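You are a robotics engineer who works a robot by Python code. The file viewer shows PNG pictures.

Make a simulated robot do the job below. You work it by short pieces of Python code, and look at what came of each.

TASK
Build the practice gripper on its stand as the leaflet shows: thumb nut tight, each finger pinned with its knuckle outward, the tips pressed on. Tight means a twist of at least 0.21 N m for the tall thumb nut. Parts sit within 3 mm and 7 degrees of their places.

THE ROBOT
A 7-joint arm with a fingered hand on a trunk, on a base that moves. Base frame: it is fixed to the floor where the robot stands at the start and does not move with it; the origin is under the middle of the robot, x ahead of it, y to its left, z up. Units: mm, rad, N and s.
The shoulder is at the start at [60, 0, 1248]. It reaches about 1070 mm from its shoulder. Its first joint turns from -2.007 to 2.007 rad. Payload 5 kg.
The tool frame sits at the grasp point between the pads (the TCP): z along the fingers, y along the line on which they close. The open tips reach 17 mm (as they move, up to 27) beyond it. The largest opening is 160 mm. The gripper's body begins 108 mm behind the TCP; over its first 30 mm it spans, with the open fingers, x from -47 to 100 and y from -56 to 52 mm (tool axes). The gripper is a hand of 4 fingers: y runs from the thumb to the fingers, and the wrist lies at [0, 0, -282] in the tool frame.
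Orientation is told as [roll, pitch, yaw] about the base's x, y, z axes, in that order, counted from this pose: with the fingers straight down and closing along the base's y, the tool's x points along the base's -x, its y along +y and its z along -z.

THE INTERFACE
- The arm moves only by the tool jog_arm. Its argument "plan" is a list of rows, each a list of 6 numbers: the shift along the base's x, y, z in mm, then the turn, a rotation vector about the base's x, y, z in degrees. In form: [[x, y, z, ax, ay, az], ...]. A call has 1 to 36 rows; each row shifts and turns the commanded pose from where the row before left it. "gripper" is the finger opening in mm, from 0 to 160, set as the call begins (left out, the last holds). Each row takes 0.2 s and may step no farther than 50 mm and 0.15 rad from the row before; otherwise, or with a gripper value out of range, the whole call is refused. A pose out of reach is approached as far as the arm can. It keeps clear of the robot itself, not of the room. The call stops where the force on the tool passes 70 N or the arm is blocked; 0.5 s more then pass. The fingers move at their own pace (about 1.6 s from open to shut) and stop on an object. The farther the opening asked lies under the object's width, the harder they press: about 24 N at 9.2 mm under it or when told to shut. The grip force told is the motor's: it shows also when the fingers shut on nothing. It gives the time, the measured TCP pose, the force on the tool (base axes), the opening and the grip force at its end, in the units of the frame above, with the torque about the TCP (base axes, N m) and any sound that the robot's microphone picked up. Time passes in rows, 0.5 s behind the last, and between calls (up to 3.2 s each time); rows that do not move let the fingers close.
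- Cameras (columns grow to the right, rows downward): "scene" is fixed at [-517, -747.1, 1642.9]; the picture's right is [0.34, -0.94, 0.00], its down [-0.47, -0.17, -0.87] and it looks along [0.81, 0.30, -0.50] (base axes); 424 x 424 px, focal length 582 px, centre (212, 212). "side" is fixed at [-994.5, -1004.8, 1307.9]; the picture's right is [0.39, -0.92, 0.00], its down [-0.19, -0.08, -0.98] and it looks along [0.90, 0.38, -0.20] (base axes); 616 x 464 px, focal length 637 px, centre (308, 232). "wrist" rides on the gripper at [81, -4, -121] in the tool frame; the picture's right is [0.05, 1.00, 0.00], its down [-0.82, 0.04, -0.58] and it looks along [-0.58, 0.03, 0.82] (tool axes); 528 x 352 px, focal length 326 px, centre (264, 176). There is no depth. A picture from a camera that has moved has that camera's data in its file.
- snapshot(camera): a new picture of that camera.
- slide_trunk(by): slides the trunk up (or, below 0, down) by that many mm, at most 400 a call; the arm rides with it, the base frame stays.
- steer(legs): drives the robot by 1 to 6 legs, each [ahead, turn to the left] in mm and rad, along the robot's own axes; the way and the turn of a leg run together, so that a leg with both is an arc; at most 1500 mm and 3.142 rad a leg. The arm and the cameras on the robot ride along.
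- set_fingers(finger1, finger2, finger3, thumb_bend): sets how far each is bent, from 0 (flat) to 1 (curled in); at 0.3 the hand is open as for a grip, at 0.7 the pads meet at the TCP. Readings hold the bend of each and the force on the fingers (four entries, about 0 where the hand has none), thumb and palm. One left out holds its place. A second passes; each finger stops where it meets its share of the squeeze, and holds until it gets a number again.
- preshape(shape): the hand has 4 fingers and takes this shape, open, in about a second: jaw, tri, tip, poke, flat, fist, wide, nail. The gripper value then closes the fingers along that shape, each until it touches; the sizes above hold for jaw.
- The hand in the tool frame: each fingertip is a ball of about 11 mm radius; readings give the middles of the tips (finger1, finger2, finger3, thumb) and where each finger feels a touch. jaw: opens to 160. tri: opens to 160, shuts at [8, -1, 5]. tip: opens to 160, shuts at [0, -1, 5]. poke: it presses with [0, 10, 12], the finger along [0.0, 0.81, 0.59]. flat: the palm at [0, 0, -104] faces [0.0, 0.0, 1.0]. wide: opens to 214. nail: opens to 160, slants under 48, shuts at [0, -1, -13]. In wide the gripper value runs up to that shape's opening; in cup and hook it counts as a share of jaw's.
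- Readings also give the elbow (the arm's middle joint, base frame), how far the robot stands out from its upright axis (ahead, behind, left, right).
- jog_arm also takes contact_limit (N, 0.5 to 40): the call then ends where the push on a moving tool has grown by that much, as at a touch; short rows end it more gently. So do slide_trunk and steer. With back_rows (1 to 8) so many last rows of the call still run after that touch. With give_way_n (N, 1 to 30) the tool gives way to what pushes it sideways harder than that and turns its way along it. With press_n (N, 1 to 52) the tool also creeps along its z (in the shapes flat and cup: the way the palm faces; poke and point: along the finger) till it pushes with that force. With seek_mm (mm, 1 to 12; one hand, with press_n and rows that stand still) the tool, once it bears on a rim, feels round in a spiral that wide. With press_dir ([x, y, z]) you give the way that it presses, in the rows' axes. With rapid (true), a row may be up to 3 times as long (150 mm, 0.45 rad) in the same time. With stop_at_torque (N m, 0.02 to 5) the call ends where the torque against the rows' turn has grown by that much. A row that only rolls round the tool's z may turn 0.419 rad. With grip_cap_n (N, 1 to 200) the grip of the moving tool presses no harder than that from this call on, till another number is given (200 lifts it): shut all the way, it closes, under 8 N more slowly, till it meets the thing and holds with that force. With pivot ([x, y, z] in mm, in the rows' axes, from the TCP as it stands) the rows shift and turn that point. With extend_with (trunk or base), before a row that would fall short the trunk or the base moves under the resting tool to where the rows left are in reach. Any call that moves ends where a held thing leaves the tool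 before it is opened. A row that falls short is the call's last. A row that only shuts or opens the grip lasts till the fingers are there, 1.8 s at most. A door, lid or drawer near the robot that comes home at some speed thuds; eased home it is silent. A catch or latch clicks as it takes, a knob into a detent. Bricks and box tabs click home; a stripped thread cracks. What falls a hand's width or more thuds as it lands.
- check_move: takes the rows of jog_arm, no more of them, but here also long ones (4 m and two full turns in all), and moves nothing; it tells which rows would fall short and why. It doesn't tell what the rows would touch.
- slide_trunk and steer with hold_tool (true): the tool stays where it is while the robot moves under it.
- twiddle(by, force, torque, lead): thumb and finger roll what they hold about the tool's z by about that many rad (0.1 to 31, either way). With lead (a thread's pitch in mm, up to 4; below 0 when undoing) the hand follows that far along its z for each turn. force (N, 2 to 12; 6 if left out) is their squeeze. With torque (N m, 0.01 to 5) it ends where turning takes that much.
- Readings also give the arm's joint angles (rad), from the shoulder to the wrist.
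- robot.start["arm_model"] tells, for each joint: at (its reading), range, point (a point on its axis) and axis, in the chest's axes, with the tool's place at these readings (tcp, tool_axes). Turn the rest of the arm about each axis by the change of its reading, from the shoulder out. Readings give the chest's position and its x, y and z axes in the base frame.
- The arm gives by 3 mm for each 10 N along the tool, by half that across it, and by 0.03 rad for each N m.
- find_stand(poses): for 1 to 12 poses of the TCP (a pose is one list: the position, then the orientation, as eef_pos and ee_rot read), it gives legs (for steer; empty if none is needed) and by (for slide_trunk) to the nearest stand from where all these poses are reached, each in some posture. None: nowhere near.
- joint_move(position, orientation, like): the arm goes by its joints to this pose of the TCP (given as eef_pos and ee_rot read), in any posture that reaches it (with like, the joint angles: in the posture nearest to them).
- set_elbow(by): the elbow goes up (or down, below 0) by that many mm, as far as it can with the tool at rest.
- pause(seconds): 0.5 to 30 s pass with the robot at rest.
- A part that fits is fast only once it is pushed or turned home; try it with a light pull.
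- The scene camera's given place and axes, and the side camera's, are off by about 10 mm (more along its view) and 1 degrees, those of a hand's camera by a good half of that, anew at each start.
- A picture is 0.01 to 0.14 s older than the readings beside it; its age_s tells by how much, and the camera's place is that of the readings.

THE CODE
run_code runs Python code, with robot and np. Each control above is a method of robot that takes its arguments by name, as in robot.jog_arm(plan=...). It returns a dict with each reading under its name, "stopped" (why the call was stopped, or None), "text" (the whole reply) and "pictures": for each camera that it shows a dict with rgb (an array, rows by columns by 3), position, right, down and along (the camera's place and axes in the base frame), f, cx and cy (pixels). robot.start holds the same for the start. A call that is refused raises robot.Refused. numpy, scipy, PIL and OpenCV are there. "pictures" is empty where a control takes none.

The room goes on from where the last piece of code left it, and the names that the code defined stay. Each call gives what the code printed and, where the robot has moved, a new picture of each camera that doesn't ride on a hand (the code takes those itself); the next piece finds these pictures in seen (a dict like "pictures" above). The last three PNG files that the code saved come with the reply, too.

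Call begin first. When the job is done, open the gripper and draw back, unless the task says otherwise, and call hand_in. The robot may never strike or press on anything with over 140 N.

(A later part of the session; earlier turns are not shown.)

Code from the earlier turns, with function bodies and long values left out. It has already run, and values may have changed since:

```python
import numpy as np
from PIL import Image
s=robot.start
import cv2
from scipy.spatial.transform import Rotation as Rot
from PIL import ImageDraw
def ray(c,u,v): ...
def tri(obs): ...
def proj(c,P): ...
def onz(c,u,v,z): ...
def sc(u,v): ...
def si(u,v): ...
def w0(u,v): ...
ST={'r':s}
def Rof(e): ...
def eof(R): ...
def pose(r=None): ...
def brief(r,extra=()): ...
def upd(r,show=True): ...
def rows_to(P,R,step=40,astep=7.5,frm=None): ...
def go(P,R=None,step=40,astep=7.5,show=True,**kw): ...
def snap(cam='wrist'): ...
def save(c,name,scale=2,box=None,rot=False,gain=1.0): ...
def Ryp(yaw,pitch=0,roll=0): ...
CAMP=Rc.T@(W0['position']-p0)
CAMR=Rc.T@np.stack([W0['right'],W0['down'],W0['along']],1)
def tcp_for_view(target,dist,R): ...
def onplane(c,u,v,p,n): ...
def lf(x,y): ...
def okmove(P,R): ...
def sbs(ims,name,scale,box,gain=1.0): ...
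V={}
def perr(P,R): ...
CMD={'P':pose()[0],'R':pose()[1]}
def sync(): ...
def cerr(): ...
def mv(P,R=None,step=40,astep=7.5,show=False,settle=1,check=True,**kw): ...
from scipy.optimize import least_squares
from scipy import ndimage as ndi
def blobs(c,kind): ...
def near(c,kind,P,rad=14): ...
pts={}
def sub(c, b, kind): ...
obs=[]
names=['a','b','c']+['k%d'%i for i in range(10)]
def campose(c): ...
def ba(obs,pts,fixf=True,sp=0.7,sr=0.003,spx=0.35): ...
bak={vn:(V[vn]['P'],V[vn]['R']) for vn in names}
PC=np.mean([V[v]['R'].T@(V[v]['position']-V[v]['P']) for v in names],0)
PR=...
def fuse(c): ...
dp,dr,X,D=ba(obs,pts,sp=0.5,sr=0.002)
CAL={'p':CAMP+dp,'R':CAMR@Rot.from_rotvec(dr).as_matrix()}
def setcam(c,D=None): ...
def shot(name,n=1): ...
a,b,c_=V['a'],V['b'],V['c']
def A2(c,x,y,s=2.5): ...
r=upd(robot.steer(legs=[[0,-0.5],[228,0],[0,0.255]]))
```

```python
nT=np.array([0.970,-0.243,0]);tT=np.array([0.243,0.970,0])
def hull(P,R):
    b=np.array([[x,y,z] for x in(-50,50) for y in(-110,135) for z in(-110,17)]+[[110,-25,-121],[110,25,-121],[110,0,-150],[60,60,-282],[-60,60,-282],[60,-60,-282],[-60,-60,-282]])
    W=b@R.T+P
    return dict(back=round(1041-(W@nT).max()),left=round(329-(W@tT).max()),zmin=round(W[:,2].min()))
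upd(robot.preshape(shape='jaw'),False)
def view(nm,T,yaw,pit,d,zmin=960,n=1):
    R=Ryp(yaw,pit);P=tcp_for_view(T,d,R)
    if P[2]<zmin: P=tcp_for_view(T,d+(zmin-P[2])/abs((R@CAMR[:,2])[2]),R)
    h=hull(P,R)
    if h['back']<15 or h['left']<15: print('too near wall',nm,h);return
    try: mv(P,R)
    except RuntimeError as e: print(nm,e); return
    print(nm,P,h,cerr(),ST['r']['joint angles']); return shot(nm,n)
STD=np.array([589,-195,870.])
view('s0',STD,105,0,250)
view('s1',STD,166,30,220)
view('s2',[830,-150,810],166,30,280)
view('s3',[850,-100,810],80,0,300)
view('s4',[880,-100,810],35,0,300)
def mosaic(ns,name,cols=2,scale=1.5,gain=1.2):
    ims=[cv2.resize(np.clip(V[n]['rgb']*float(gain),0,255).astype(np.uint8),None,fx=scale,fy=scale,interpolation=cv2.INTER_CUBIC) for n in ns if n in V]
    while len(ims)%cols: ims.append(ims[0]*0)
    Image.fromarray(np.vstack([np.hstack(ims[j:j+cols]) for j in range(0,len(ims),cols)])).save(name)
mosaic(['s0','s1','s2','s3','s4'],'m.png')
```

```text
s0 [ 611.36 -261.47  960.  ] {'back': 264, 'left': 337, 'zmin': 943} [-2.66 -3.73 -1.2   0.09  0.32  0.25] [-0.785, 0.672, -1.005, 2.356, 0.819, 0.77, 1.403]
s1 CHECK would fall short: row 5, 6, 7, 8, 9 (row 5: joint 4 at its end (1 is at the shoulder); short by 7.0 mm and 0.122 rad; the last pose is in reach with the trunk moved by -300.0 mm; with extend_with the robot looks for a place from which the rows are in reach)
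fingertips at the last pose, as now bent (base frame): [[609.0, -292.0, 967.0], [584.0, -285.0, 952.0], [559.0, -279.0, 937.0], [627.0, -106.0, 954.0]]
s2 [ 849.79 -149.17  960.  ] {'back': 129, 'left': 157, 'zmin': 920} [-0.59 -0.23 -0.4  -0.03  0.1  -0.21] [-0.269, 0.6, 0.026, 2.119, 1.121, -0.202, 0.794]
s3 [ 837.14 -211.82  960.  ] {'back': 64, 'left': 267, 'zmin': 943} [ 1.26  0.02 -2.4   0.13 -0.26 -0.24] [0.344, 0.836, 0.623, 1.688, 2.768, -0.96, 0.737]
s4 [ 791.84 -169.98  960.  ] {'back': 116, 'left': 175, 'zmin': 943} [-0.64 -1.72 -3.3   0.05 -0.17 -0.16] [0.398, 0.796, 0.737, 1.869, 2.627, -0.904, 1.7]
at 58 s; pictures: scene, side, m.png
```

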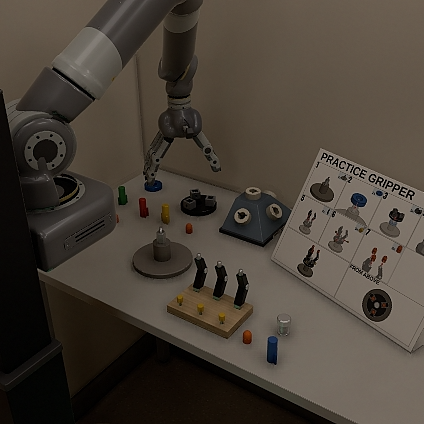

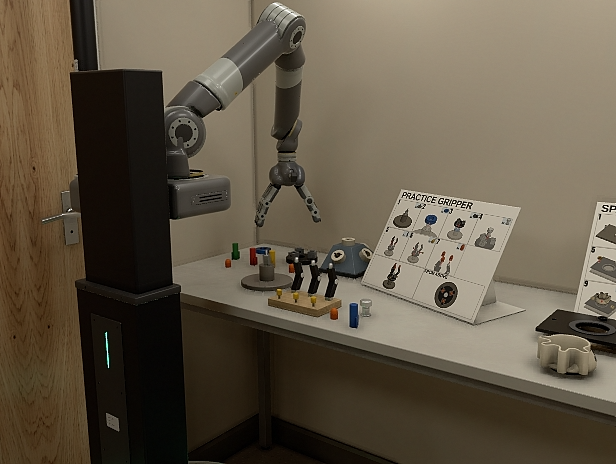

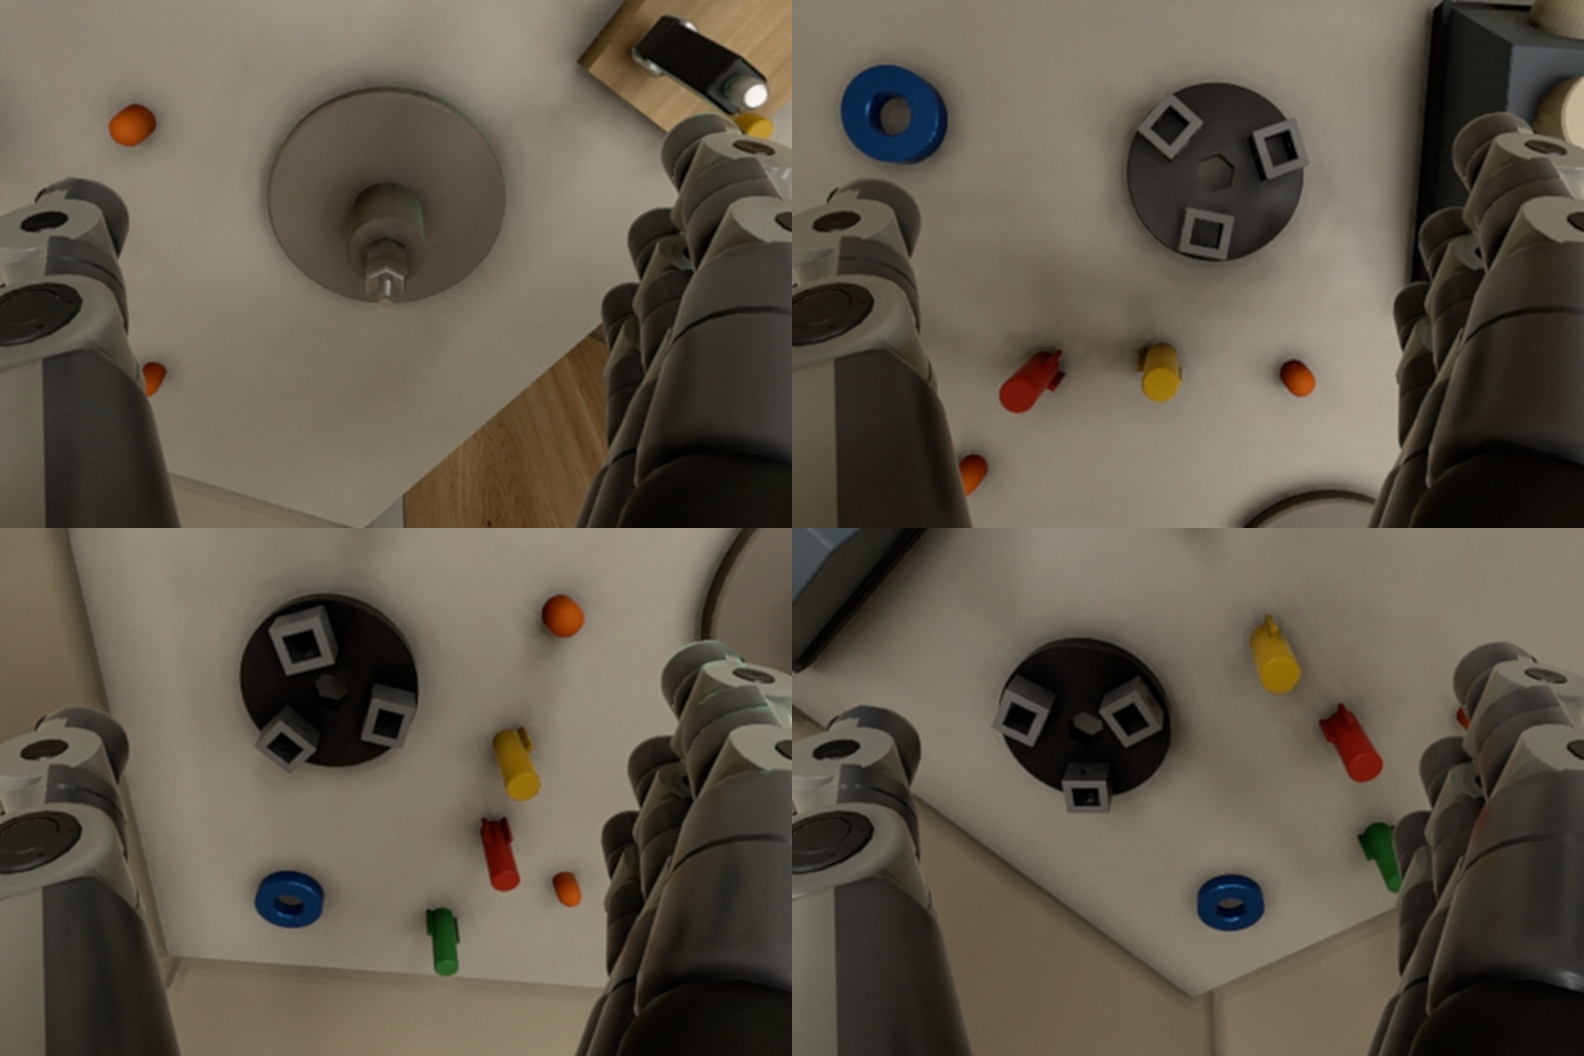

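```python
print(ST['r']['elbow'],ST['r']['joint angles'])
def crop(c,P,half=60,scale=6,gain=1.0,gamma=1.0,curves=None,grid=False):
    if isinstance(c,str): c=V[c]
    uv=proj(c,P) if len(P)==3 else np.array(P,float)
    x0,y0=int(uv[0])-half,int(uv[1])-half
    im=255*np.clip(c['rgb']/255.*gain,0,1)**gamma
    im=Image.fromarray(im.astype(np.uint8)).crop((x0,y0,x0+2*half,y0+2*half)).resize((2*half*scale,)*2,Image.BICUBIC)
    d=ImageDraw.Draw(im)
    if curves:
        for cv in curves:
            q=(proj(c,np.atleast_2d(cv))-[x0,y0])*scale
            if len(q)==1: x,y=q[0]; d.line([x-5,y,x+5,y],fill=(255,0,0));d.line([x,y-5,x,y+5],fill=(255,0,0))
            else: d.line([tuple(z) for z in q],fill=(255,0,0))
    for t in range(-(-x0//10)*10,x0+2*half,10):
        d.line([(t-x0)*scale,0,(t-x0)*scale,5],fill=(255,255,0)); 
        if t%20==0 or scale>7: d.text(((t-x0)*scale-8,6),str(t),fill=(255,255,0))
    for t in range(-(-y0//10)*10,y0+2*half,10):
        d.line([0,(t-y0)*scale,5,(t-y0)*scale],fill=(255,255,0)); 
        if t%20==0 or scale>7: d.text((7,(t-y0)*scale-5),str(t),fill=(255,255,0))
    return np.array(im)
def tile(ims,name,cols=2):
    ims=list(ims)
    while len(ims)%cols: ims.append(ims[0]*0)
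    Image.fromarray(np.vstack([np.hstack(ims[j:j+cols]) for j in range(0,len(ims),cols)])).save(name)
def circ(c,r,a0=0,a1=360,n=49):
    a=np.radians(np.linspace(a0,a1,n));return np.array(c,float)+np.stack([r*np.cos(a),r*np.sin(a),0*a],1)
def poly(c,r,k,ang):
    return circ(c,r,ang,ang+360,k+1)
def dens(cv,step=1.5):
    out=[]
    for a,b in zip(cv[:-1],cv[1:]):
        out+= [a+(b-a)*t for t in (0.25,0.4,0.6,0.75)]
    return np.array(out)
def seg_samples(cv,m):
    a,b=cv[:-1],cv[1:];ts=(np.arange(m)+.5)/m if m==1 else np.linspace(0.2,0.8,m)
    return np.concatenate([a+(b-a)*t for t in ts]),np.concatenate([b-a for t in ts])
def edgefit(model,x0,views,rng=(3,2,1.5),prior=None,minc=2.0,shift=0,show=True):
    # model(x,cam)->list of (curve,samples per segment)
    x=np.array(x0,float);nv=len(views);sh=np.zeros((nv,2))
    for rg in rng:
        data=[]
        for iv,vn in enumerate(views):
            c=V[vn];im=c['rgb'].astype(float)
            S=[seg_samples(cv,m) for cv,m in model(x,vn)];Pn=np.concatenate([a for a,b in S]);Tn=np.concatenate([b for a,b in S])
            uv=proj(c,Pn);t=proj(c,Pn+Tn*1e-3)-uv;t/=np.linalg.norm(t,axis=1)[:,None]+1e-12;nrm=np.stack([-t[:,1],t[:,0]],1);uv=uv+sh[iv]
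            ss=np.arange(-rg,rg+.01,0.1)
            def samp(o): 
                q=uv[:,None,:]+nrm[:,None,:]*(ss[None,:,None]+o)-.5
                return np.stack([ndi.map_coordinates(im[...,k],[q[...,1],q[...,0]],order=3,mode='nearest') for k in range(3)],-1)
            g=np.linalg.norm(samp(.6)-samp(-.6),axis=-1);j=g.argmax(1);gm=g.max(1)
            ok=(j>0)&(j<len(ss)-1)&(gm>minc)&(uv[:,0]>3)&(uv[:,0]<im.shape[1]-3)&(uv[:,1]>3)&(uv[:,1]<im.shape[0]-3)
            data.append((vn,ok,uv+nrm*ss[j][:,None],nrm,np.minimum(gm/15,1)))
        def res(y):
            xx=y[:len(x)];s_=y[len(x):].reshape(-1,2);out=[]
            for iv,(vn,ok,e,nrm,w) in enumerate(data):
                Pn=np.concatenate([seg_samples(cv,m)[0] for cv,m in model(xx,vn)])
                out.append(((((proj(V[vn],Pn)+s_[iv]-e)*nrm).sum(1))*w)[ok]/0.3)
            out.append(s_.ravel()/max(shift,1e-3))
            if prior is not None: out.append((xx-x0)/np.array(prior))
            return np.concatenate(out)
        so=least_squares(res,np.r_[x,sh.ravel()],loss='soft_l1');x=so.x[:len(x)];sh=so.x[len(x):].reshape(-1,2)
    if show: print('fit',x,'rms px',round(float(np.sqrt(np.mean(so.fun**2))*.3),2),'n',len(so.fun),'shifts',sh.ravel() if shift else '')
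    return x
print(tri([(V['s2'],(890-792)/1.5,113/1.5),(V['s3'],289/1.5,(899-528)/1.5),(V['s4'],(1231-792)/1.5,(903-528)/1.5)]))
print(tri([(V['s2'],(1216-792)/1.5,172/1.5),(V['s3'],331/1.5,(690-528)/1.5),(V['s4'],(1087-792)/1.5,(728-528)/1.5)]))
print('tip2',onz(V['s0'],*near(V['s0'],'o',X['tip2'])[:2],812),tri([(V[k],*near(V[k],'o',X['tip2'])[:2]) for k in ('s0','s2','s3')]))
tile([crop(k,[885,-178,812],66,6,2,0.8) for k in ('s2','s3','s4')]+[crop('s0',STD,66,6,1.5,0.9)],'m.png')
```

```text
[518.4, -288.8, 1500.8] [0.398, 0.796, 0.737, 1.869, 2.627, -0.904, 1.7]
(array([953.36,   4.7 , 802.31]), array([0.42, 0.53, 0.52]))
(array([ 877.99, -180.  ,  813.87]), array([1.2 , 0.42, 0.86]))
tip2 [ 742.15 -204.87  812.  ] (array([ 742.15, -205.95,  813.99]), array([0.77, 0.99, 1.31]))
at 58 s; pictures: m.png
```

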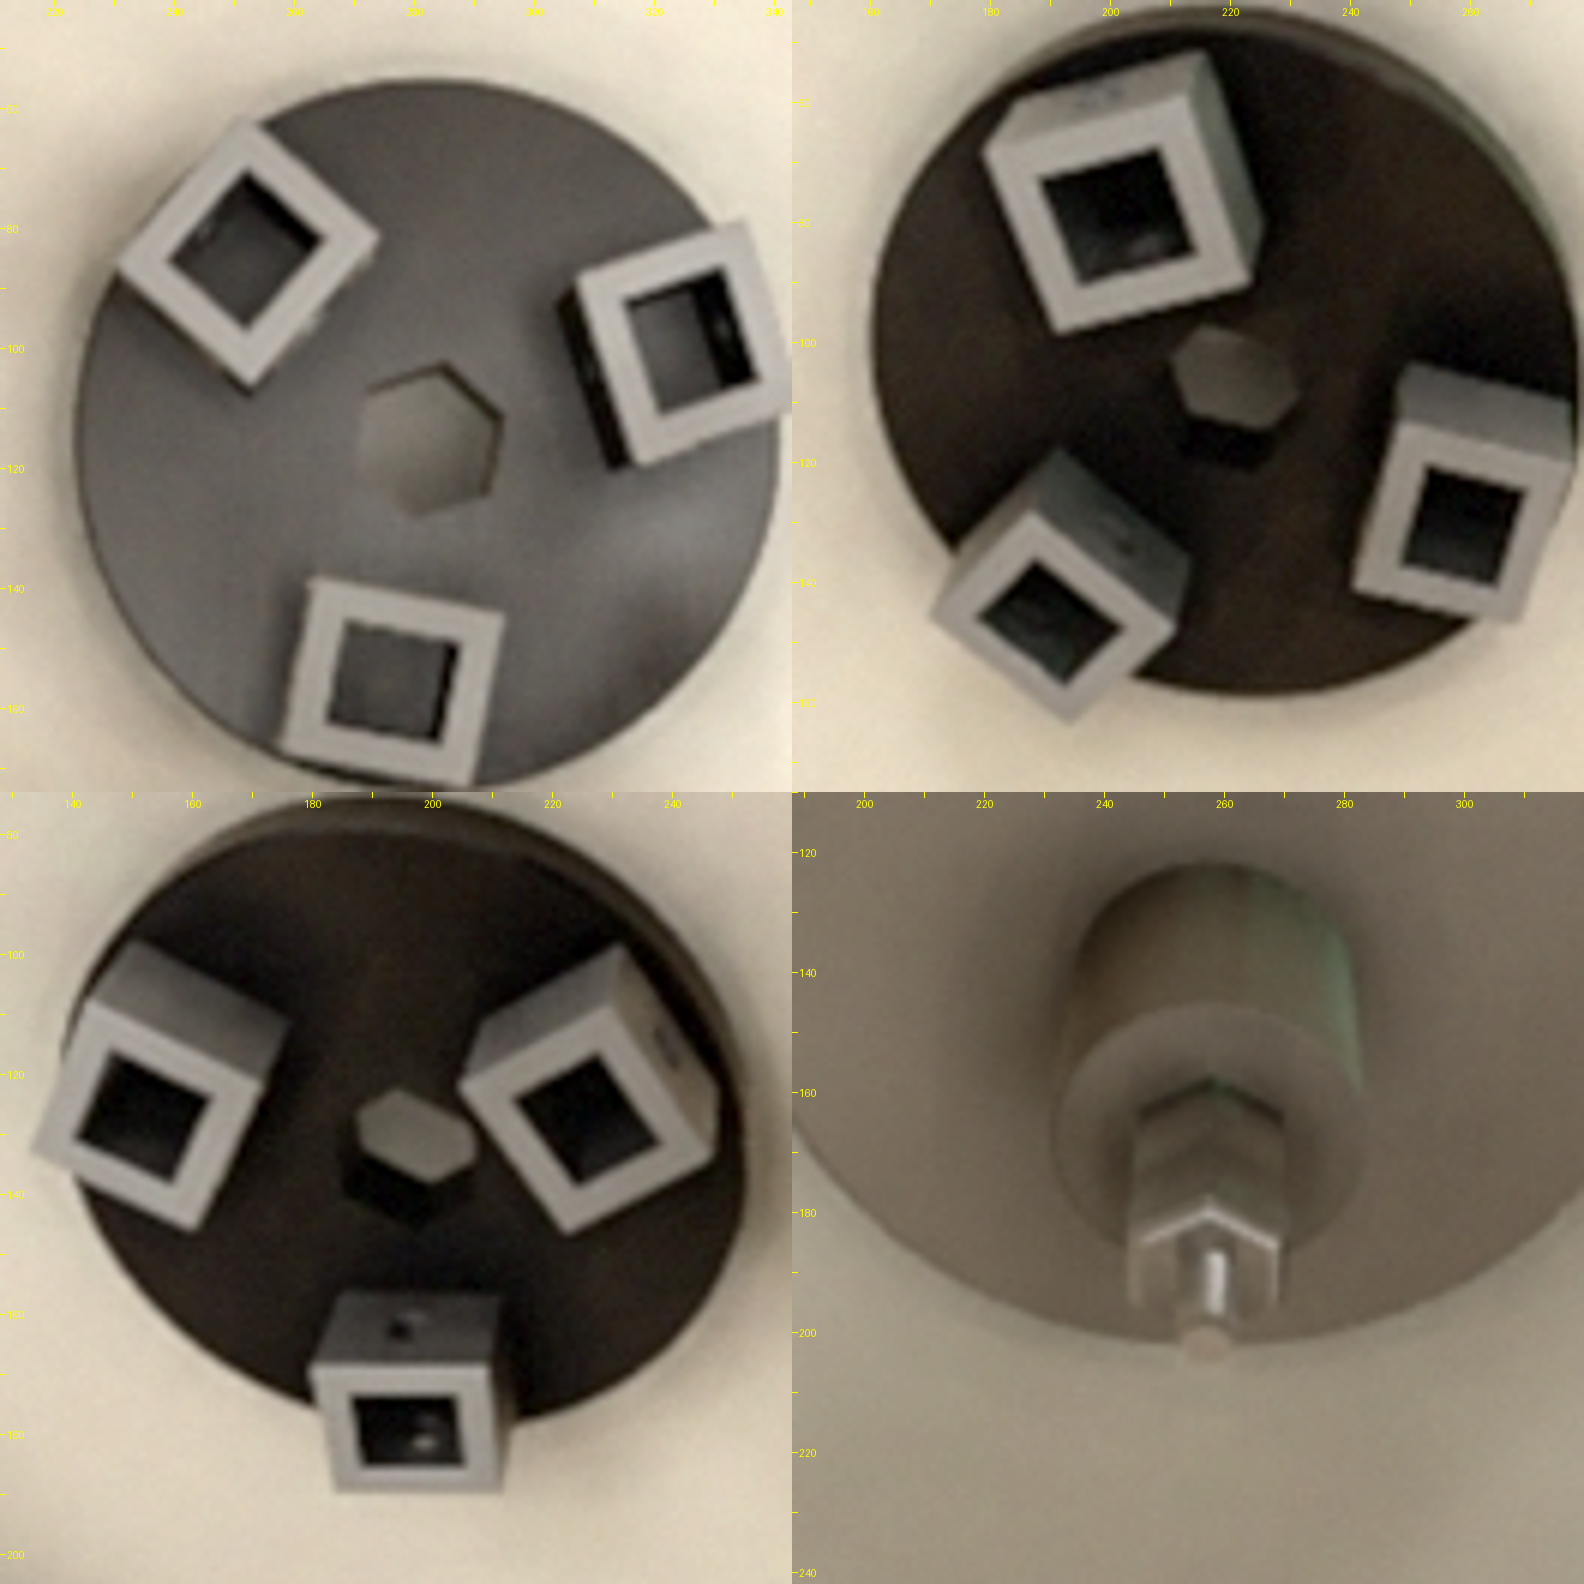

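```python
def sq(c,ang,hr,ht):
    a=np.radians(ang);e=np.array([np.cos(a),np.sin(a),0]);f=np.array([-e[1],e[0],0])
    return np.array([np.array(c)+e*hr*i+f*ht*j for i,j in [(1,1),(-1,1),(-1,-1),(1,-1),(1,1)]])
def er(a): a=np.radians(a);return np.array([np.cos(a),np.sin(a),0])
def palm_model(x,vn=None):
    cx,cy,zs,ang,rs,ho,hi,hot,hit=x[:9];out=[]
    for k in range(3):
        c=np.array([cx,cy,zs])+er(ang+120*k)*rs
        out+=[(sq(c,ang+120*k,ho,hot),5),(sq(c,ang+120*k,hi,hit),4)]
    return out
s2,s3,s4=V['s2'],V['s3'],V['s4']
so=[tri([(s2,252,83.5),(s3,201,79.5),(s4,196,177)]),tri([(s2,252,83.5),(s3,189.5,146),(s4,196.5,179)]),tri([(s2,326,99),(s3,201,79.5),(s4,152,127)]),tri([(s2,276,155.5),(s3,258.5,130.5),(s4,225.5,127.5)])]
for q in so: print(q)
S3=np.array([q[0] for q in so[1:]]);c0=S3.mean(0);print(c0,np.linalg.norm(S3-c0,axis=1),np.degrees(np.arctan2(S3[:,1]-c0[1],S3[:,0]-c0[0])))
PALM=edgefit(palm_model,[*c0,np.degrees(np.arctan2(S3[0,1]-c0[1],S3[0,0]-c0[0])),33,12,7,12,7],['s2','s3','s4'],shift=1.0)
def disc_model(x,vn=None): return [(circ([x[0],x[1],x[2]],x[3],n=61),1)]
PD=edgefit(disc_model,[PALM[0],PALM[1],810,48],['s2'],prior=[.2,.2,.01,5])
def hex_model(x,vn=None): return [(poly(x[:3],x[3],6,x[4]),4)]
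HX=edgefit(hex_model,[PALM[0],PALM[1],810,10.5,PALM[3]],['s2'],prior=[1,1,.01,5,20],rng=(1.5,1))
tile([crop(k,[880,-178,812],66,6,2,0.8,[c for c,m in palm_model(PALM)+disc_model(PD)+hex_model(HX)]) for k in ('s2','s3','s4')]+[crop('s2',[953,4,806],66,6,2,0.8,[circ([953.3,4.7,810],25),circ([953.3,4.7,810],11),circ([953.3,4.7,798],25)])],'m.png')
```

```text
(array([ 909.69, -171.14,  801.86]), array([11.78, 34.13, 23.62]))
(array([ 906.82, -158.23,  837.14]), array([0.61, 0.9 , 0.86]))
(array([ 882.3 , -215.48,  838.44]), array([0.51, 1.15, 0.99]))
(array([ 844.94, -166.13,  837.75]), array([0.24, 0.76, 0.72]))
[ 878.02 -179.95  837.78] [36.08 35.8  35.85] [ 37.02 -83.13 157.33]
fit [ 878.36 -179.31  838.75   37.24   33.23    9.93    9.9    13.52    8.14] rms px 0.2 n 328 shifts [ 1.54  0.45  0.12  0.04  0.04 -1.49]
fit [ 877.07 -177.35  810.     48.85] rms px 0.68 n 37 shifts 
fit [ 877.57 -179.99  810.     11.32   36.64] rms px 0.13 n 31 shifts
at 58 s; pictures: m.png
```

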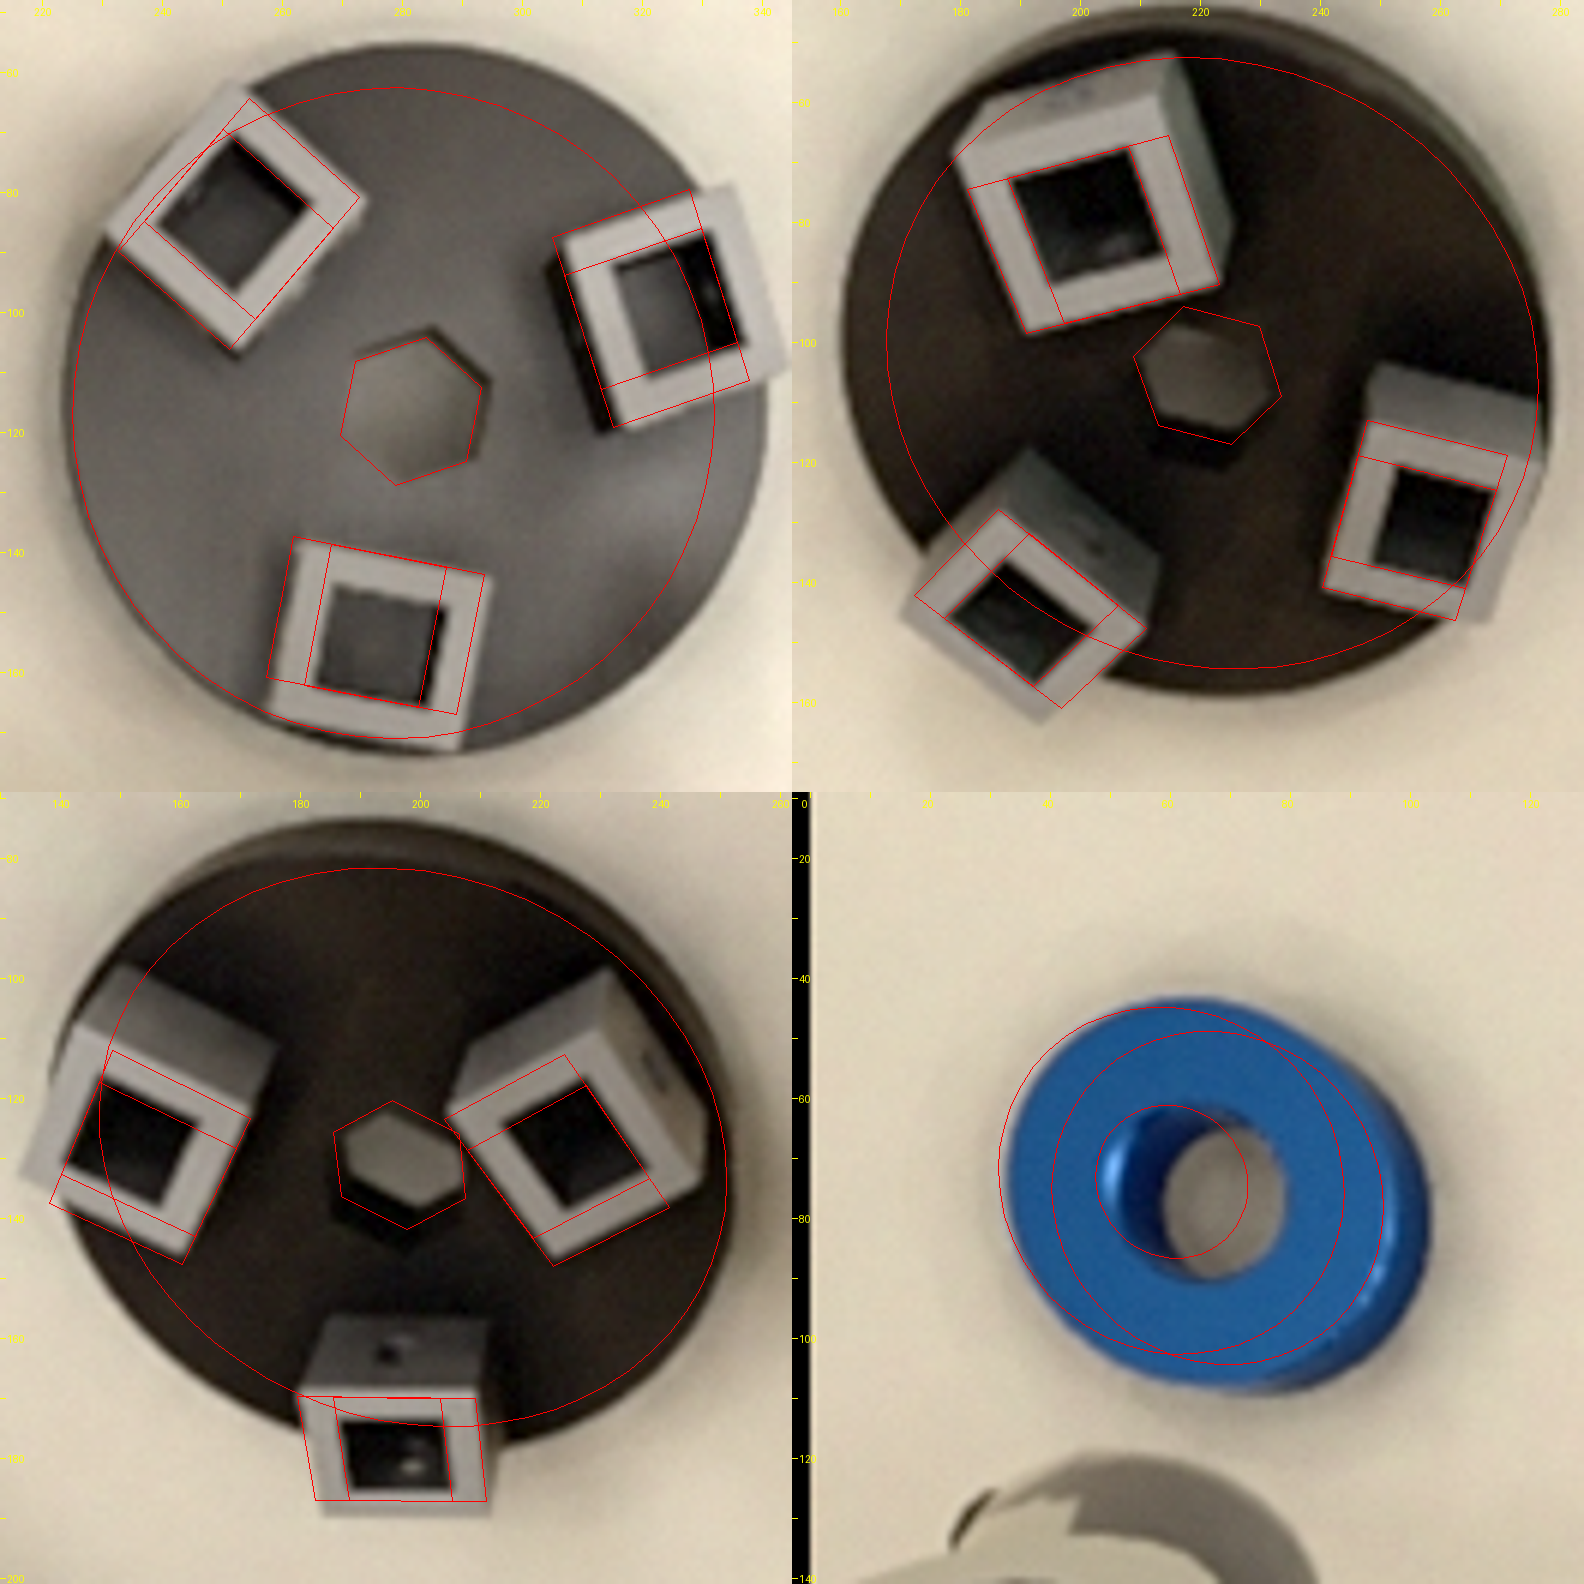

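```python
PALM=edgefit(palm_model,[*c0,37.2,36,13.4,8,13.4,8],['s2','s3','s4'],shift=1.0,rng=(2,1.5,1))
def cyl_sil(c,vn,r,z0,z1,n=24):
    # outline of an upright cylinder: near half of the bottom, far half of the top
    cp=V[vn]['position'];d=cp[:2]-np.array(c[:2]);a=np.degrees(np.arctan2(d[1],d[0]));D_=np.linalg.norm(d)
    h=np.degrees(np.arccos(min(r/D_,0.999)))
    return [(circ([c[0],c[1],z0],r,a-h,a+h,n//2+1),1),(circ([c[0],c[1],z1],r,a+h,a+360-h,n+1),1)]
def ring_model(x,vn): return cyl_sil(x,vn,x[4],x[2],x[3])
RING=edgefit(ring_model,[953.3,4.7,797,808,26.5],['s2','s3','s4'],shift=0.7)
def pd_model(x,vn): return cyl_sil(x,vn,x[4],x[2],x[3],40)
PD=edgefit(pd_model,[878,-180,803,815,51],['s2','s3','s4'],shift=0.7,minc=10)
tile([crop(k,[880,-178,812],66,6,2,0.8,[c for c,m in palm_model(PALM)+pd_model(PD,k)]+[poly([*PD[:2],PD[3]],11.3,6,PALM[3])]) for k in ('s2','s3','s4')]+[crop('s2',[953,4,806],66,6,2,0.8,[c for c,m in ring_model(RING,'s2')]+[circ(RING[:3],11.5),circ(RING[[0,1,3]],11.5)])],'m.png')
```

```text
fit [ 878.07 -179.59  838.86   37.24   35.8    12.42    7.19   13.51    8.15] rms px 0.2 n 324 shifts [ 1.11  0.18 -0.15  0.33  0.18 -1.18]
fit [949.06  -1.32 803.87 816.29  27.5 ] rms px 0.13 n 114 shifts [ 0.88  0.11 -0.14  0.01  0.48 -1.06]
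fit [ 877.58 -179.38  806.8   818.22   52.37] rms px 0.38 n 164 shifts [ 0.52  0.13 -0.24 -0.96  0.24 -2.18]
at 58 s; pictures: m.png
```

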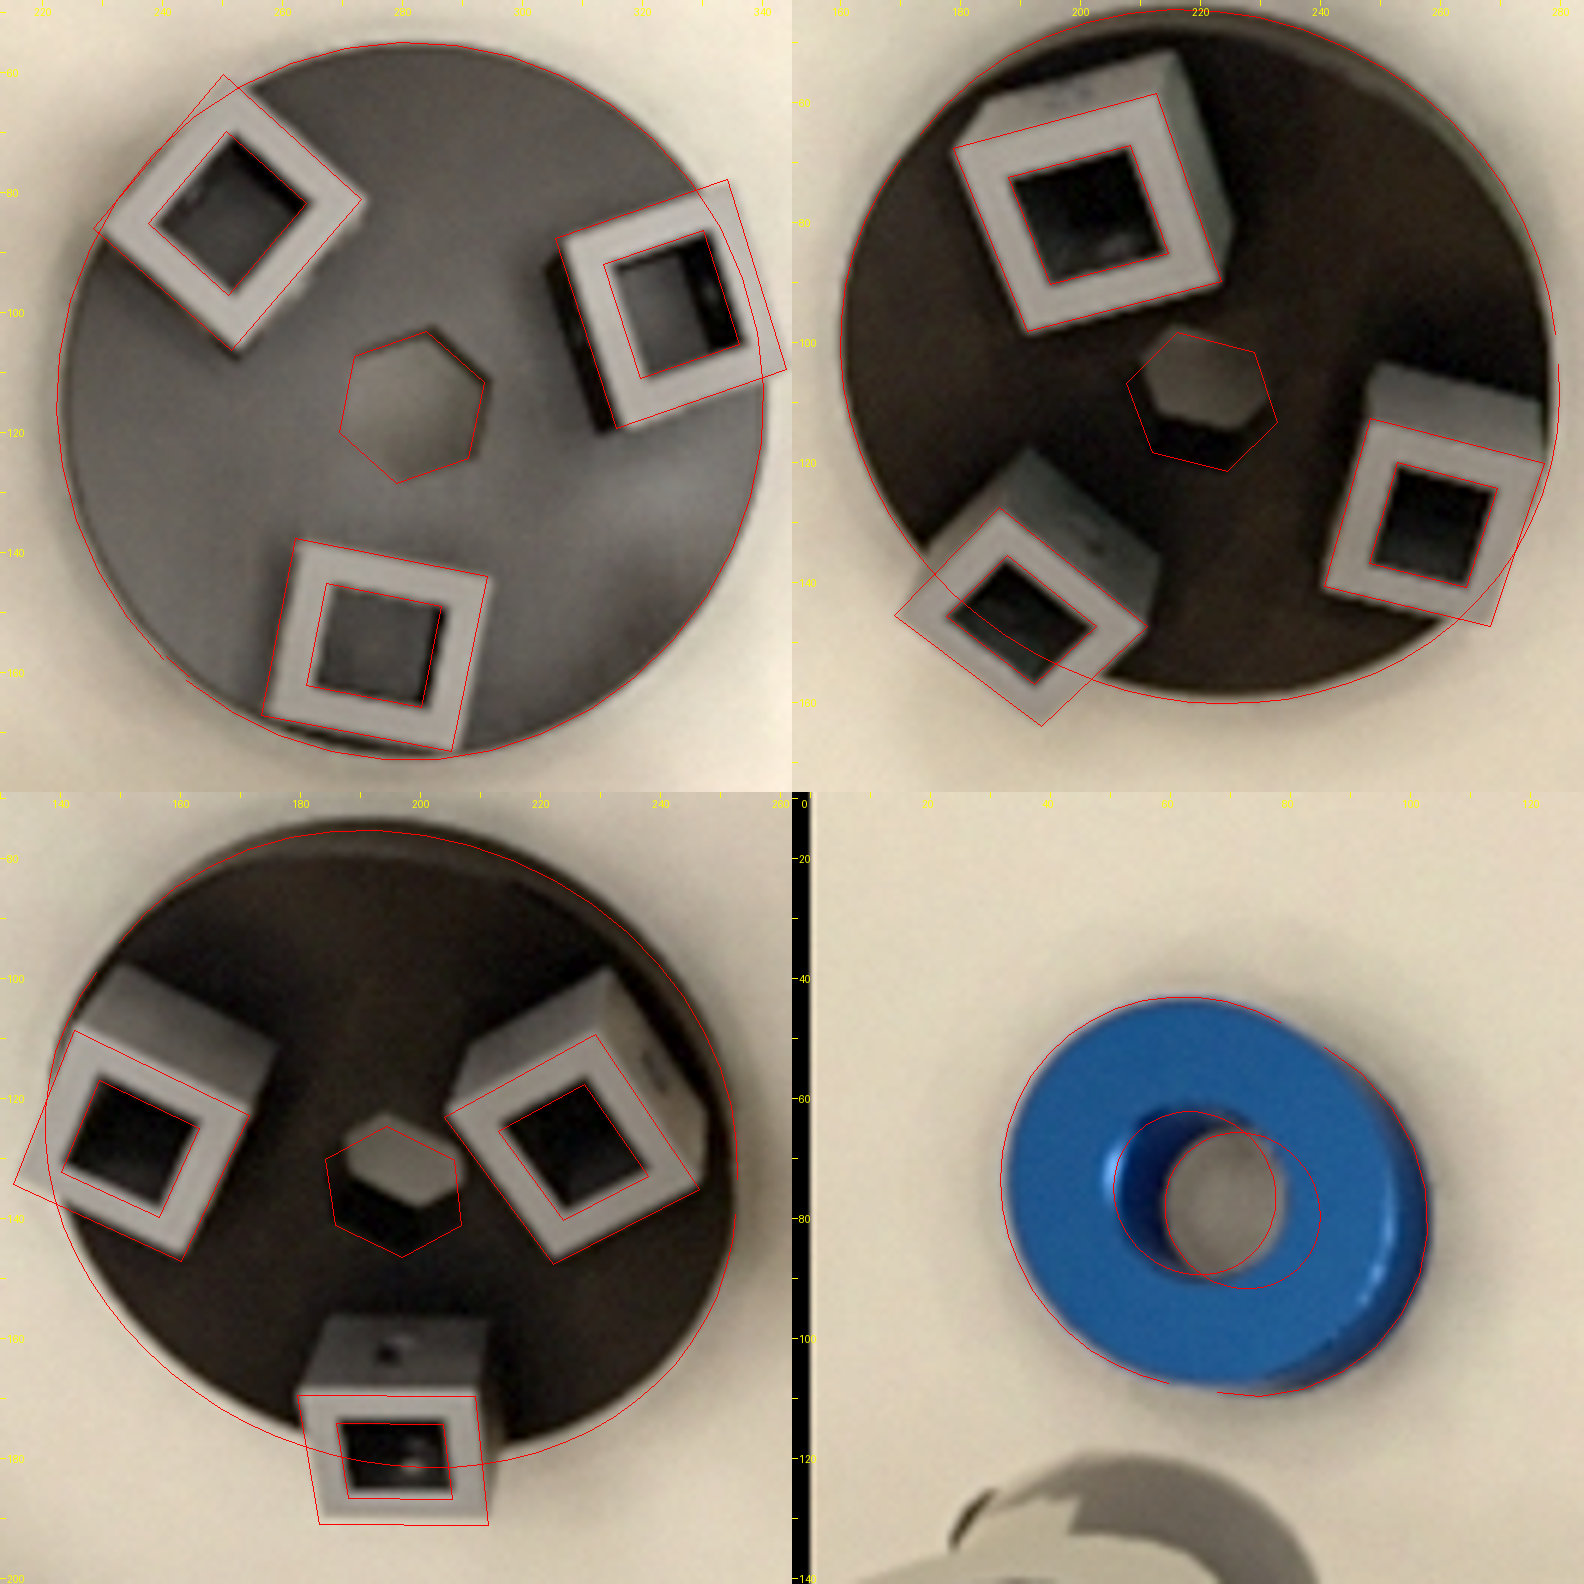

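```python
mv([640,-60,1000],Ryp(80))
FT={}
for shp in ['jaw','tri','nail','tip']:
    upd(robot.preshape(shape=shp),False)
    for w in [120,90,70,55,40,25,12,0]:
        r=upd(robot.jog_arm(plan=[[0]*6]*3,gripper=w),False)
        FT[shp,w]=np.array(r['fingertips']);print(shp,w,r['width'],r['finger_force'],r['fingertips'])
        if w==25: shot('h_'+shp)
mosaic(['h_jaw','h_tri','h_nail','h_tip'],'m.png')
```

```text
jaw 120 119.3 0.1 [[30.6, 70.0, 7.0], [0.2, 69.6, 6.9], [-30.1, 69.5, 6.5], [0.3, -72.1, 3.9]]
jaw 90 89.5 0.1 [[30.3, 55.1, 6.6], [-0.1, 55.1, 7.2], [-30.3, 54.3, 6.8], [0.5, -56.6, 3.9]]
jaw 70 69.4 0.1 [[29.3, 44.8, 7.0], [0.5, 45.5, 6.8], [-29.0, 46.0, 7.1], [0.3, -46.9, 4.9]]
jaw 55 56.2 0.1 [[30.6, 38.2, 6.3], [-0.8, 37.8, 6.0], [-29.7, 37.6, 6.1], [0.8, -40.5, 4.3]]
jaw 40 40.1 0.0 [[30.4, 31.5, 5.7], [-0.4, 30.2, 5.2], [-29.7, 29.9, 5.9], [0.2, -31.6, 4.1]]
jaw 25 24.0 0.0 [[30.0, 23.8, 6.8], [0.2, 22.4, 6.2], [-30.0, 23.5, 6.0], [-0.9, -24.2, 4.4]]
jaw 12 11.0 0.0 [[30.1, 16.2, 5.9], [-0.2, 15.5, 6.2], [-30.5, 16.3, 7.4], [0.0, -19.5, 4.1]]
jaw 0 0.0 23.6 [[30.2, -1.9, 1.8], [-0.5, 11.7, 7.1], [-30.2, -4.3, 1.7], [-0.5, -5.7, 1.2]]
tri 120 118.3 0.1 [[29.9, 70.7, 6.8], [0.0, 69.7, 5.9], [-30.5, 124.3, -15.3], [0.0, -72.3, 4.4]]
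tri 90 88.4 0.0 [[29.9, 55.1, 5.8], [-0.4, 54.8, 5.5], [-30.1, 124.5, -15.0], [0.0, -58.1, 4.3]]
tri 70 69.7 0.0 [[30.2, 45.0, 6.6], [0.5, 46.2, 5.5], [-30.1, 124.5, -15.0], [0.4, -48.4, 4.4]]
tri 55 54.7 0.0 [[29.5, 38.3, 6.0], [-0.5, 37.9, 5.4], [-30.1, 124.5, -15.0], [0.0, -39.8, 3.8]]
tri 40 39.0 0.0 [[30.3, 28.8, 7.1], [-0.2, 30.4, 8.1], [-29.8, 121.8, -12.5], [0.1, -32.5, 3.8]]
tri 25 27.1 0.0 [[29.8, 22.8, 5.7], [0.7, 22.7, 5.6], [-30.1, 122.1, -12.7], [-0.1, -25.1, 4.6]]
tri 12 12.9 0.2 [[30.3, 16.3, 6.0], [0.3, 17.0, 5.8], [-30.2, 124.9, -15.3], [0.1, -18.2, 4.2]]
tri 0 0.2 24.2 [[29.4, -9.9, -2.5], [0.6, 8.8, 6.9], [-30.1, 113.5, -5.4], [-0.3, -7.2, 2.8]]
nail 120 120.0 0.2 [[30.5, 125.4, -15.0], [0.7, 70.2, 7.0], [-30.0, 125.5, -14.4], [-0.4, -72.9, 4.2]]
nail 90 88.8 0.0 [[30.1, 124.5, -14.8], [-0.1, 55.5, 6.2], [-30.2, 124.2, -13.8], [0.2, -56.4, 4.4]]
nail 70 70.4 0.0 [[30.2, 121.7, -12.7], [-0.1, 44.7, 4.9], [-30.3, 121.9, -13.6], [-0.6, -46.7, 2.9]]
nail 55 54.5 0.1 [[29.9, 119.2, -8.8], [-0.3, 36.8, -5.8], [-29.9, 116.3, -7.6], [0.4, -40.4, -7.8]]
nail 40 40.2 0.1 [[30.3, 125.2, -15.4], [0.2, 30.5, -12.3], [-30.1, 122.9, -13.5], [0.2, -33.2, -14.7]]
nail 25 24.6 0.0 [[29.9, 123.7, -13.6], [-0.7, 23.1, -10.8], [-29.7, 121.8, -11.6], [0.1, -26.0, -13.8]]
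nail 12 11.8 0.0 [[30.0, 124.3, -15.8], [0.0, 16.9, -11.8], [-29.6, 119.1, -10.6], [0.2, -19.7, -13.9]]
nail 0 0.0 24.2 [[29.6, 111.8, -4.7], [0.0, 6.3, -12.6], [-30.3, 105.6, 0.3], [0.3, -11.5, -15.3]]
tip 120 119.9 0.0 [[30.1, 124.8, -15.7], [0.0, 71.4, 6.0], [-30.6, 119.2, -10.2], [0.2, -72.1, 3.7]]
tip 90 90.4 0.0 [[29.9, 123.1, -13.4], [0.4, 54.7, 6.3], [-30.3, 125.0, -14.8], [0.3, -57.7, 3.7]]
tip 70 68.7 0.0 [[29.2, 125.1, -15.0], [0.3, 45.3, 5.3], [-30.3, 125.0, -14.8], [0.5, -47.1, 3.6]]
tip 55 54.9 0.0 [[30.5, 118.4, -9.2], [0.1, 38.1, 6.5], [-28.8, 123.6, -12.9], [0.0, -40.0, 3.9]]
tip 40 39.9 0.0 [[29.9, 124.3, -15.4], [-0.1, 30.8, 6.8], [-30.6, 124.2, -13.7], [-0.1, -32.4, 3.9]]
tip 25 25.7 0.1 [[29.7, 123.9, -14.2], [-0.1, 22.0, 5.8], [-30.2, 122.7, -12.7], [0.3, -24.1, 3.7]]
tip 12 11.6 0.0 [[29.7, 125.1, -14.7], [0.4, 16.2, 6.1], [-29.8, 123.6, -14.5], [0.0, -19.1, 4.2]]
tip 0 0.0 23.9 [[30.3, 108.4, -2.5], [-0.9, 6.8, 5.4], [-30.1, 109.0, -2.4], [0.5, -9.4, 2.7]]
at 115 s; pictures: scene, side, m.png
```

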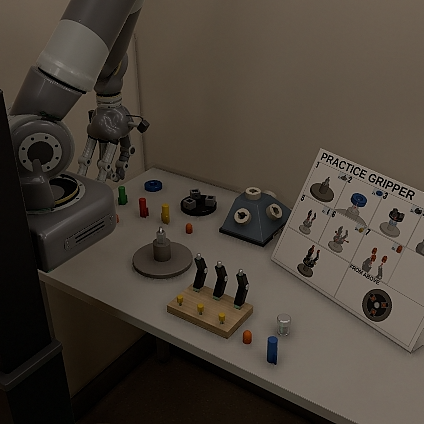

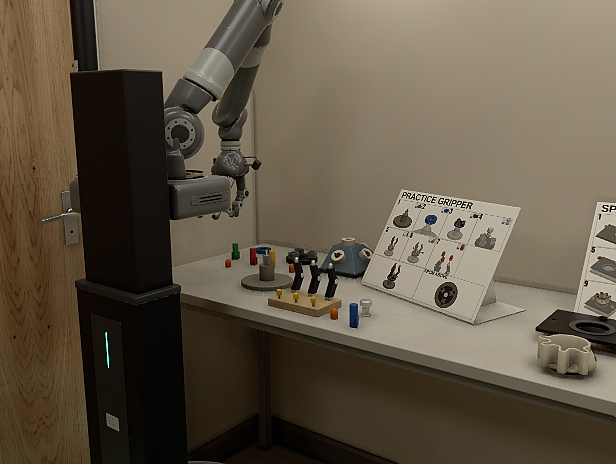

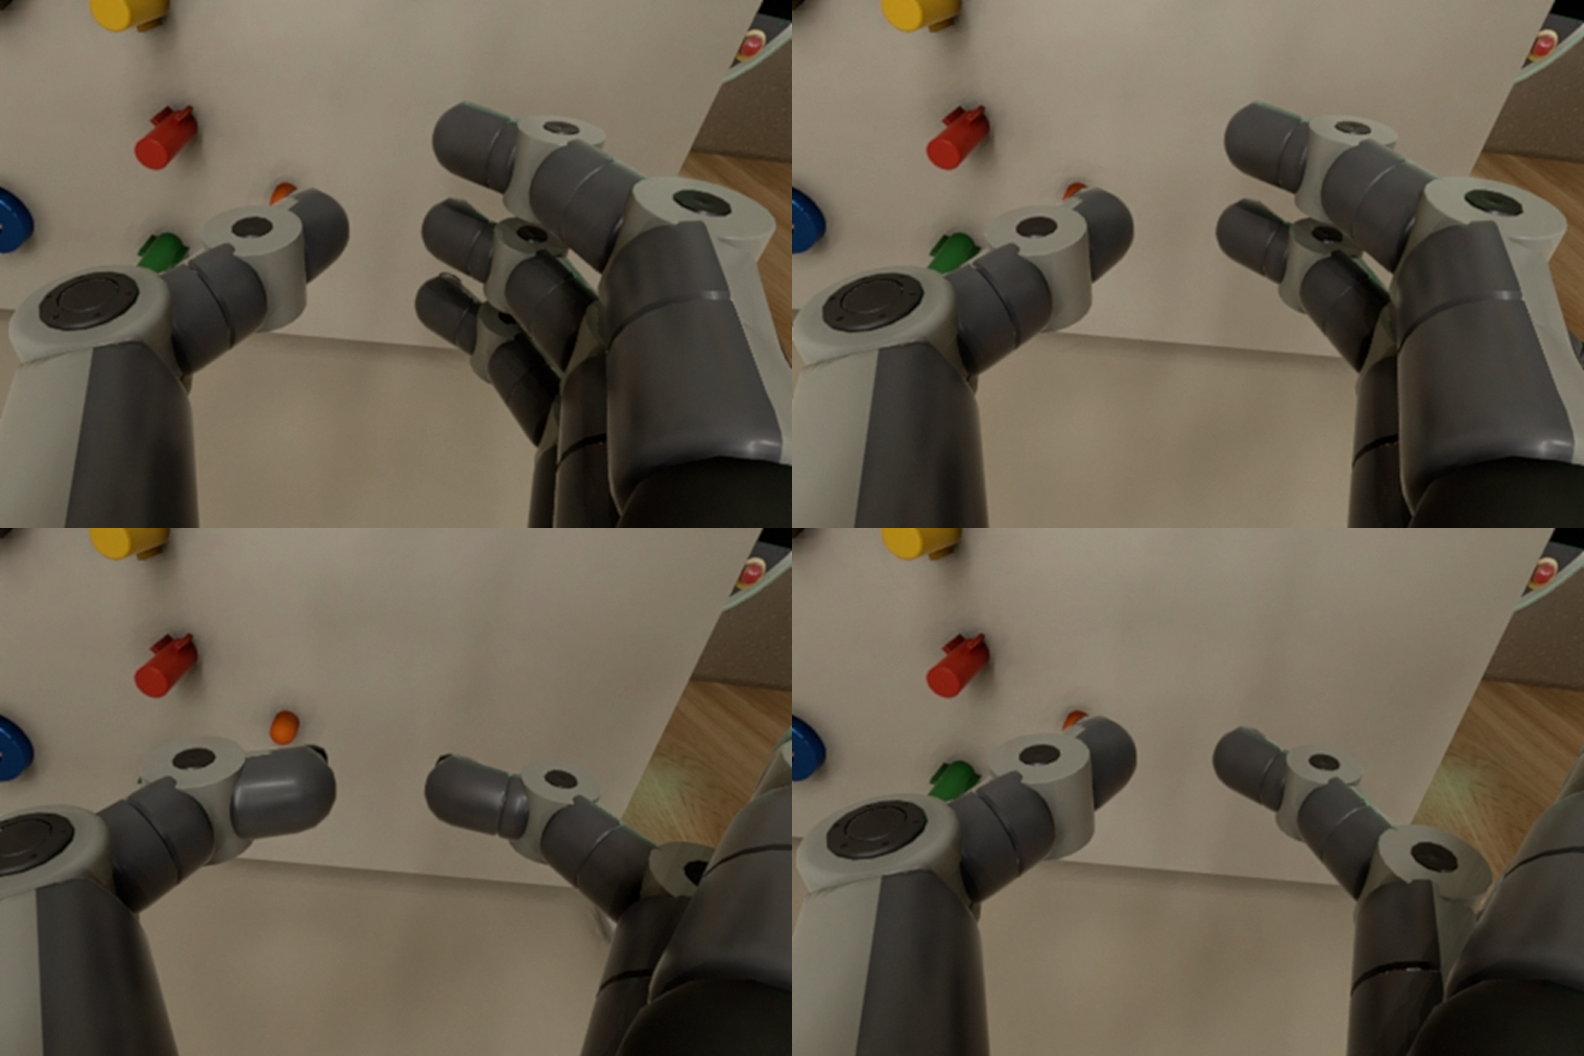

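```python
AM=s['arm_model']
def fk(q):
    T=np.eye(4);ptsl=[];axs=[]
    for i in range(7):
        a=np.array(AM['axis'][i],float);a/=np.linalg.norm(a);p=np.array(AM['point'][i],float)
        ptsl.append(T[:3,:3]@p+T[:3,3]);axs.append(T[:3,:3]@a)
        Rj=Rot.from_rotvec(a*(q[i]-AM['at'][i])).as_matrix();M=np.eye(4);M[:3,:3]=Rj;M[:3,3]=p-Rj@p;T=T@M
    return T[:3,:3]@np.array(AM['tcp'])+T[:3,3],T[:3,:3]@np.array(AM['tool_axes']).T,np.array(ptsl),np.array(axs)
def fkw(q=None):
    r=ST['r'];q=r['joint angles'] if q is None else q
    Cp=np.array(r['chest position']);Cr=np.array(r['chest axes']).T
    p,R,pl,ax=fk(q);return Cp+Cr@p,Cr@R,Cp+pl@Cr.T,ax@Cr.T
print(fkw()[0],ST['r']['eef_pos'],fkw()[2],ST['r']['elbow'])
mv([620,-20,900],gripper=12)
mv([620,-20,835])
r=upd(robot.jog_arm(plan=[[0,0,-2,0,0,0]]*12,contact_limit=2))
print(r['text'])
r=upd(robot.pause(seconds=1)); print(r['fingertips'],r['finger forces'])
sync()
```

```text
[638.23 -62.52 998.49] [639.1, -61.8, 999.5] [[ 264.64 -128.27 1146.39]
 [ 264.66 -128.26 1246.39]
 [ 309.02 -173.32 1343.71]
 [ 448.21 -264.46 1560.94]
 [ 533.05 -200.43 1482.82]
 [ 637.81  -61.02 1280.19]
 [ 637.88  -61.39 1210.19]] [447.6, -262.9, 1561.7]
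t 119.7 pos [619.1, -22.7, 819.0] rot [0.0, 0.006, 1.394] F [-0.1, -0.8, 1.3] M [0.01, -0.03, 0.0] w 12.3 ff 0.1 stop stopped in row 9: the force on the tool changed by as much as was asked; the commanded pose now lies on the row's line, as far along as the tool got
clock: 119.7
eef_pos: [619.1, -22.7, 819.0]
ee_rot: [0.0, 0.006, 1.394]
force: [-0.1, -0.8, 1.3]
moment: [0.01, -0.03, 0.0]
width: 12.3
finger_force: 0.1
shape: tip
bend: [0.02, 0.67, 0.02, 0.67]
finger forces: [0.1, 0.0, 0.1, 0.0, 0.7, 0.1]
fingertips: [[30.2, 124.7, -14.7], [-0.4, 16.7, 5.9], [-29.6, 126.1, -14.3], [0.0, -19.1, 4.7]]
touch: [-, -, -, [-5.7, -20.8, 19.4]]
joint angles: [0.014, 0.93, 0.581, 2.279, 1.745, -0.536, 1.941]
elbow: [587.8, -194.9, 1452.4]
joints allow a turn about the tool's z of: [2.094, -5.061]
trunk travel left (down, up): [-857.0, 133.0]
robot x, y, heading: [207.2, -109.8, -0.257]
stands out: [472.0, 302.0, 345.0, 345.0]
chest position: [207.5, -112.4, 1247.5]
chest axes: [[0.9667, -0.2559, 0.0], [0.2559, 0.9667, -0.0001], [0.0001, 0.0001, 1.0]]
stopped in row 9: the force on the tool changed by as much as was asked; the commanded pose now lies on the row's line, as far along as the tool got
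t 120.7 pos [619.1, -22.7, 819.0] rot [0.0, 0.006, 1.394] F [0.4, -0.2, 0.0] M [0.01, 0.01, -0.02] w 12.3 ff 0.1 stop None
[[30.2, 124.7, -14.7], [-0.4, 16.7, 5.9], [-29.6, 126.1, -14.3], [0.0, -19.1, 4.7]] [0.1, 0.1, 0.1, 0.0, 0.6, 0.0]
at 121 s; pictures: scene, side
```

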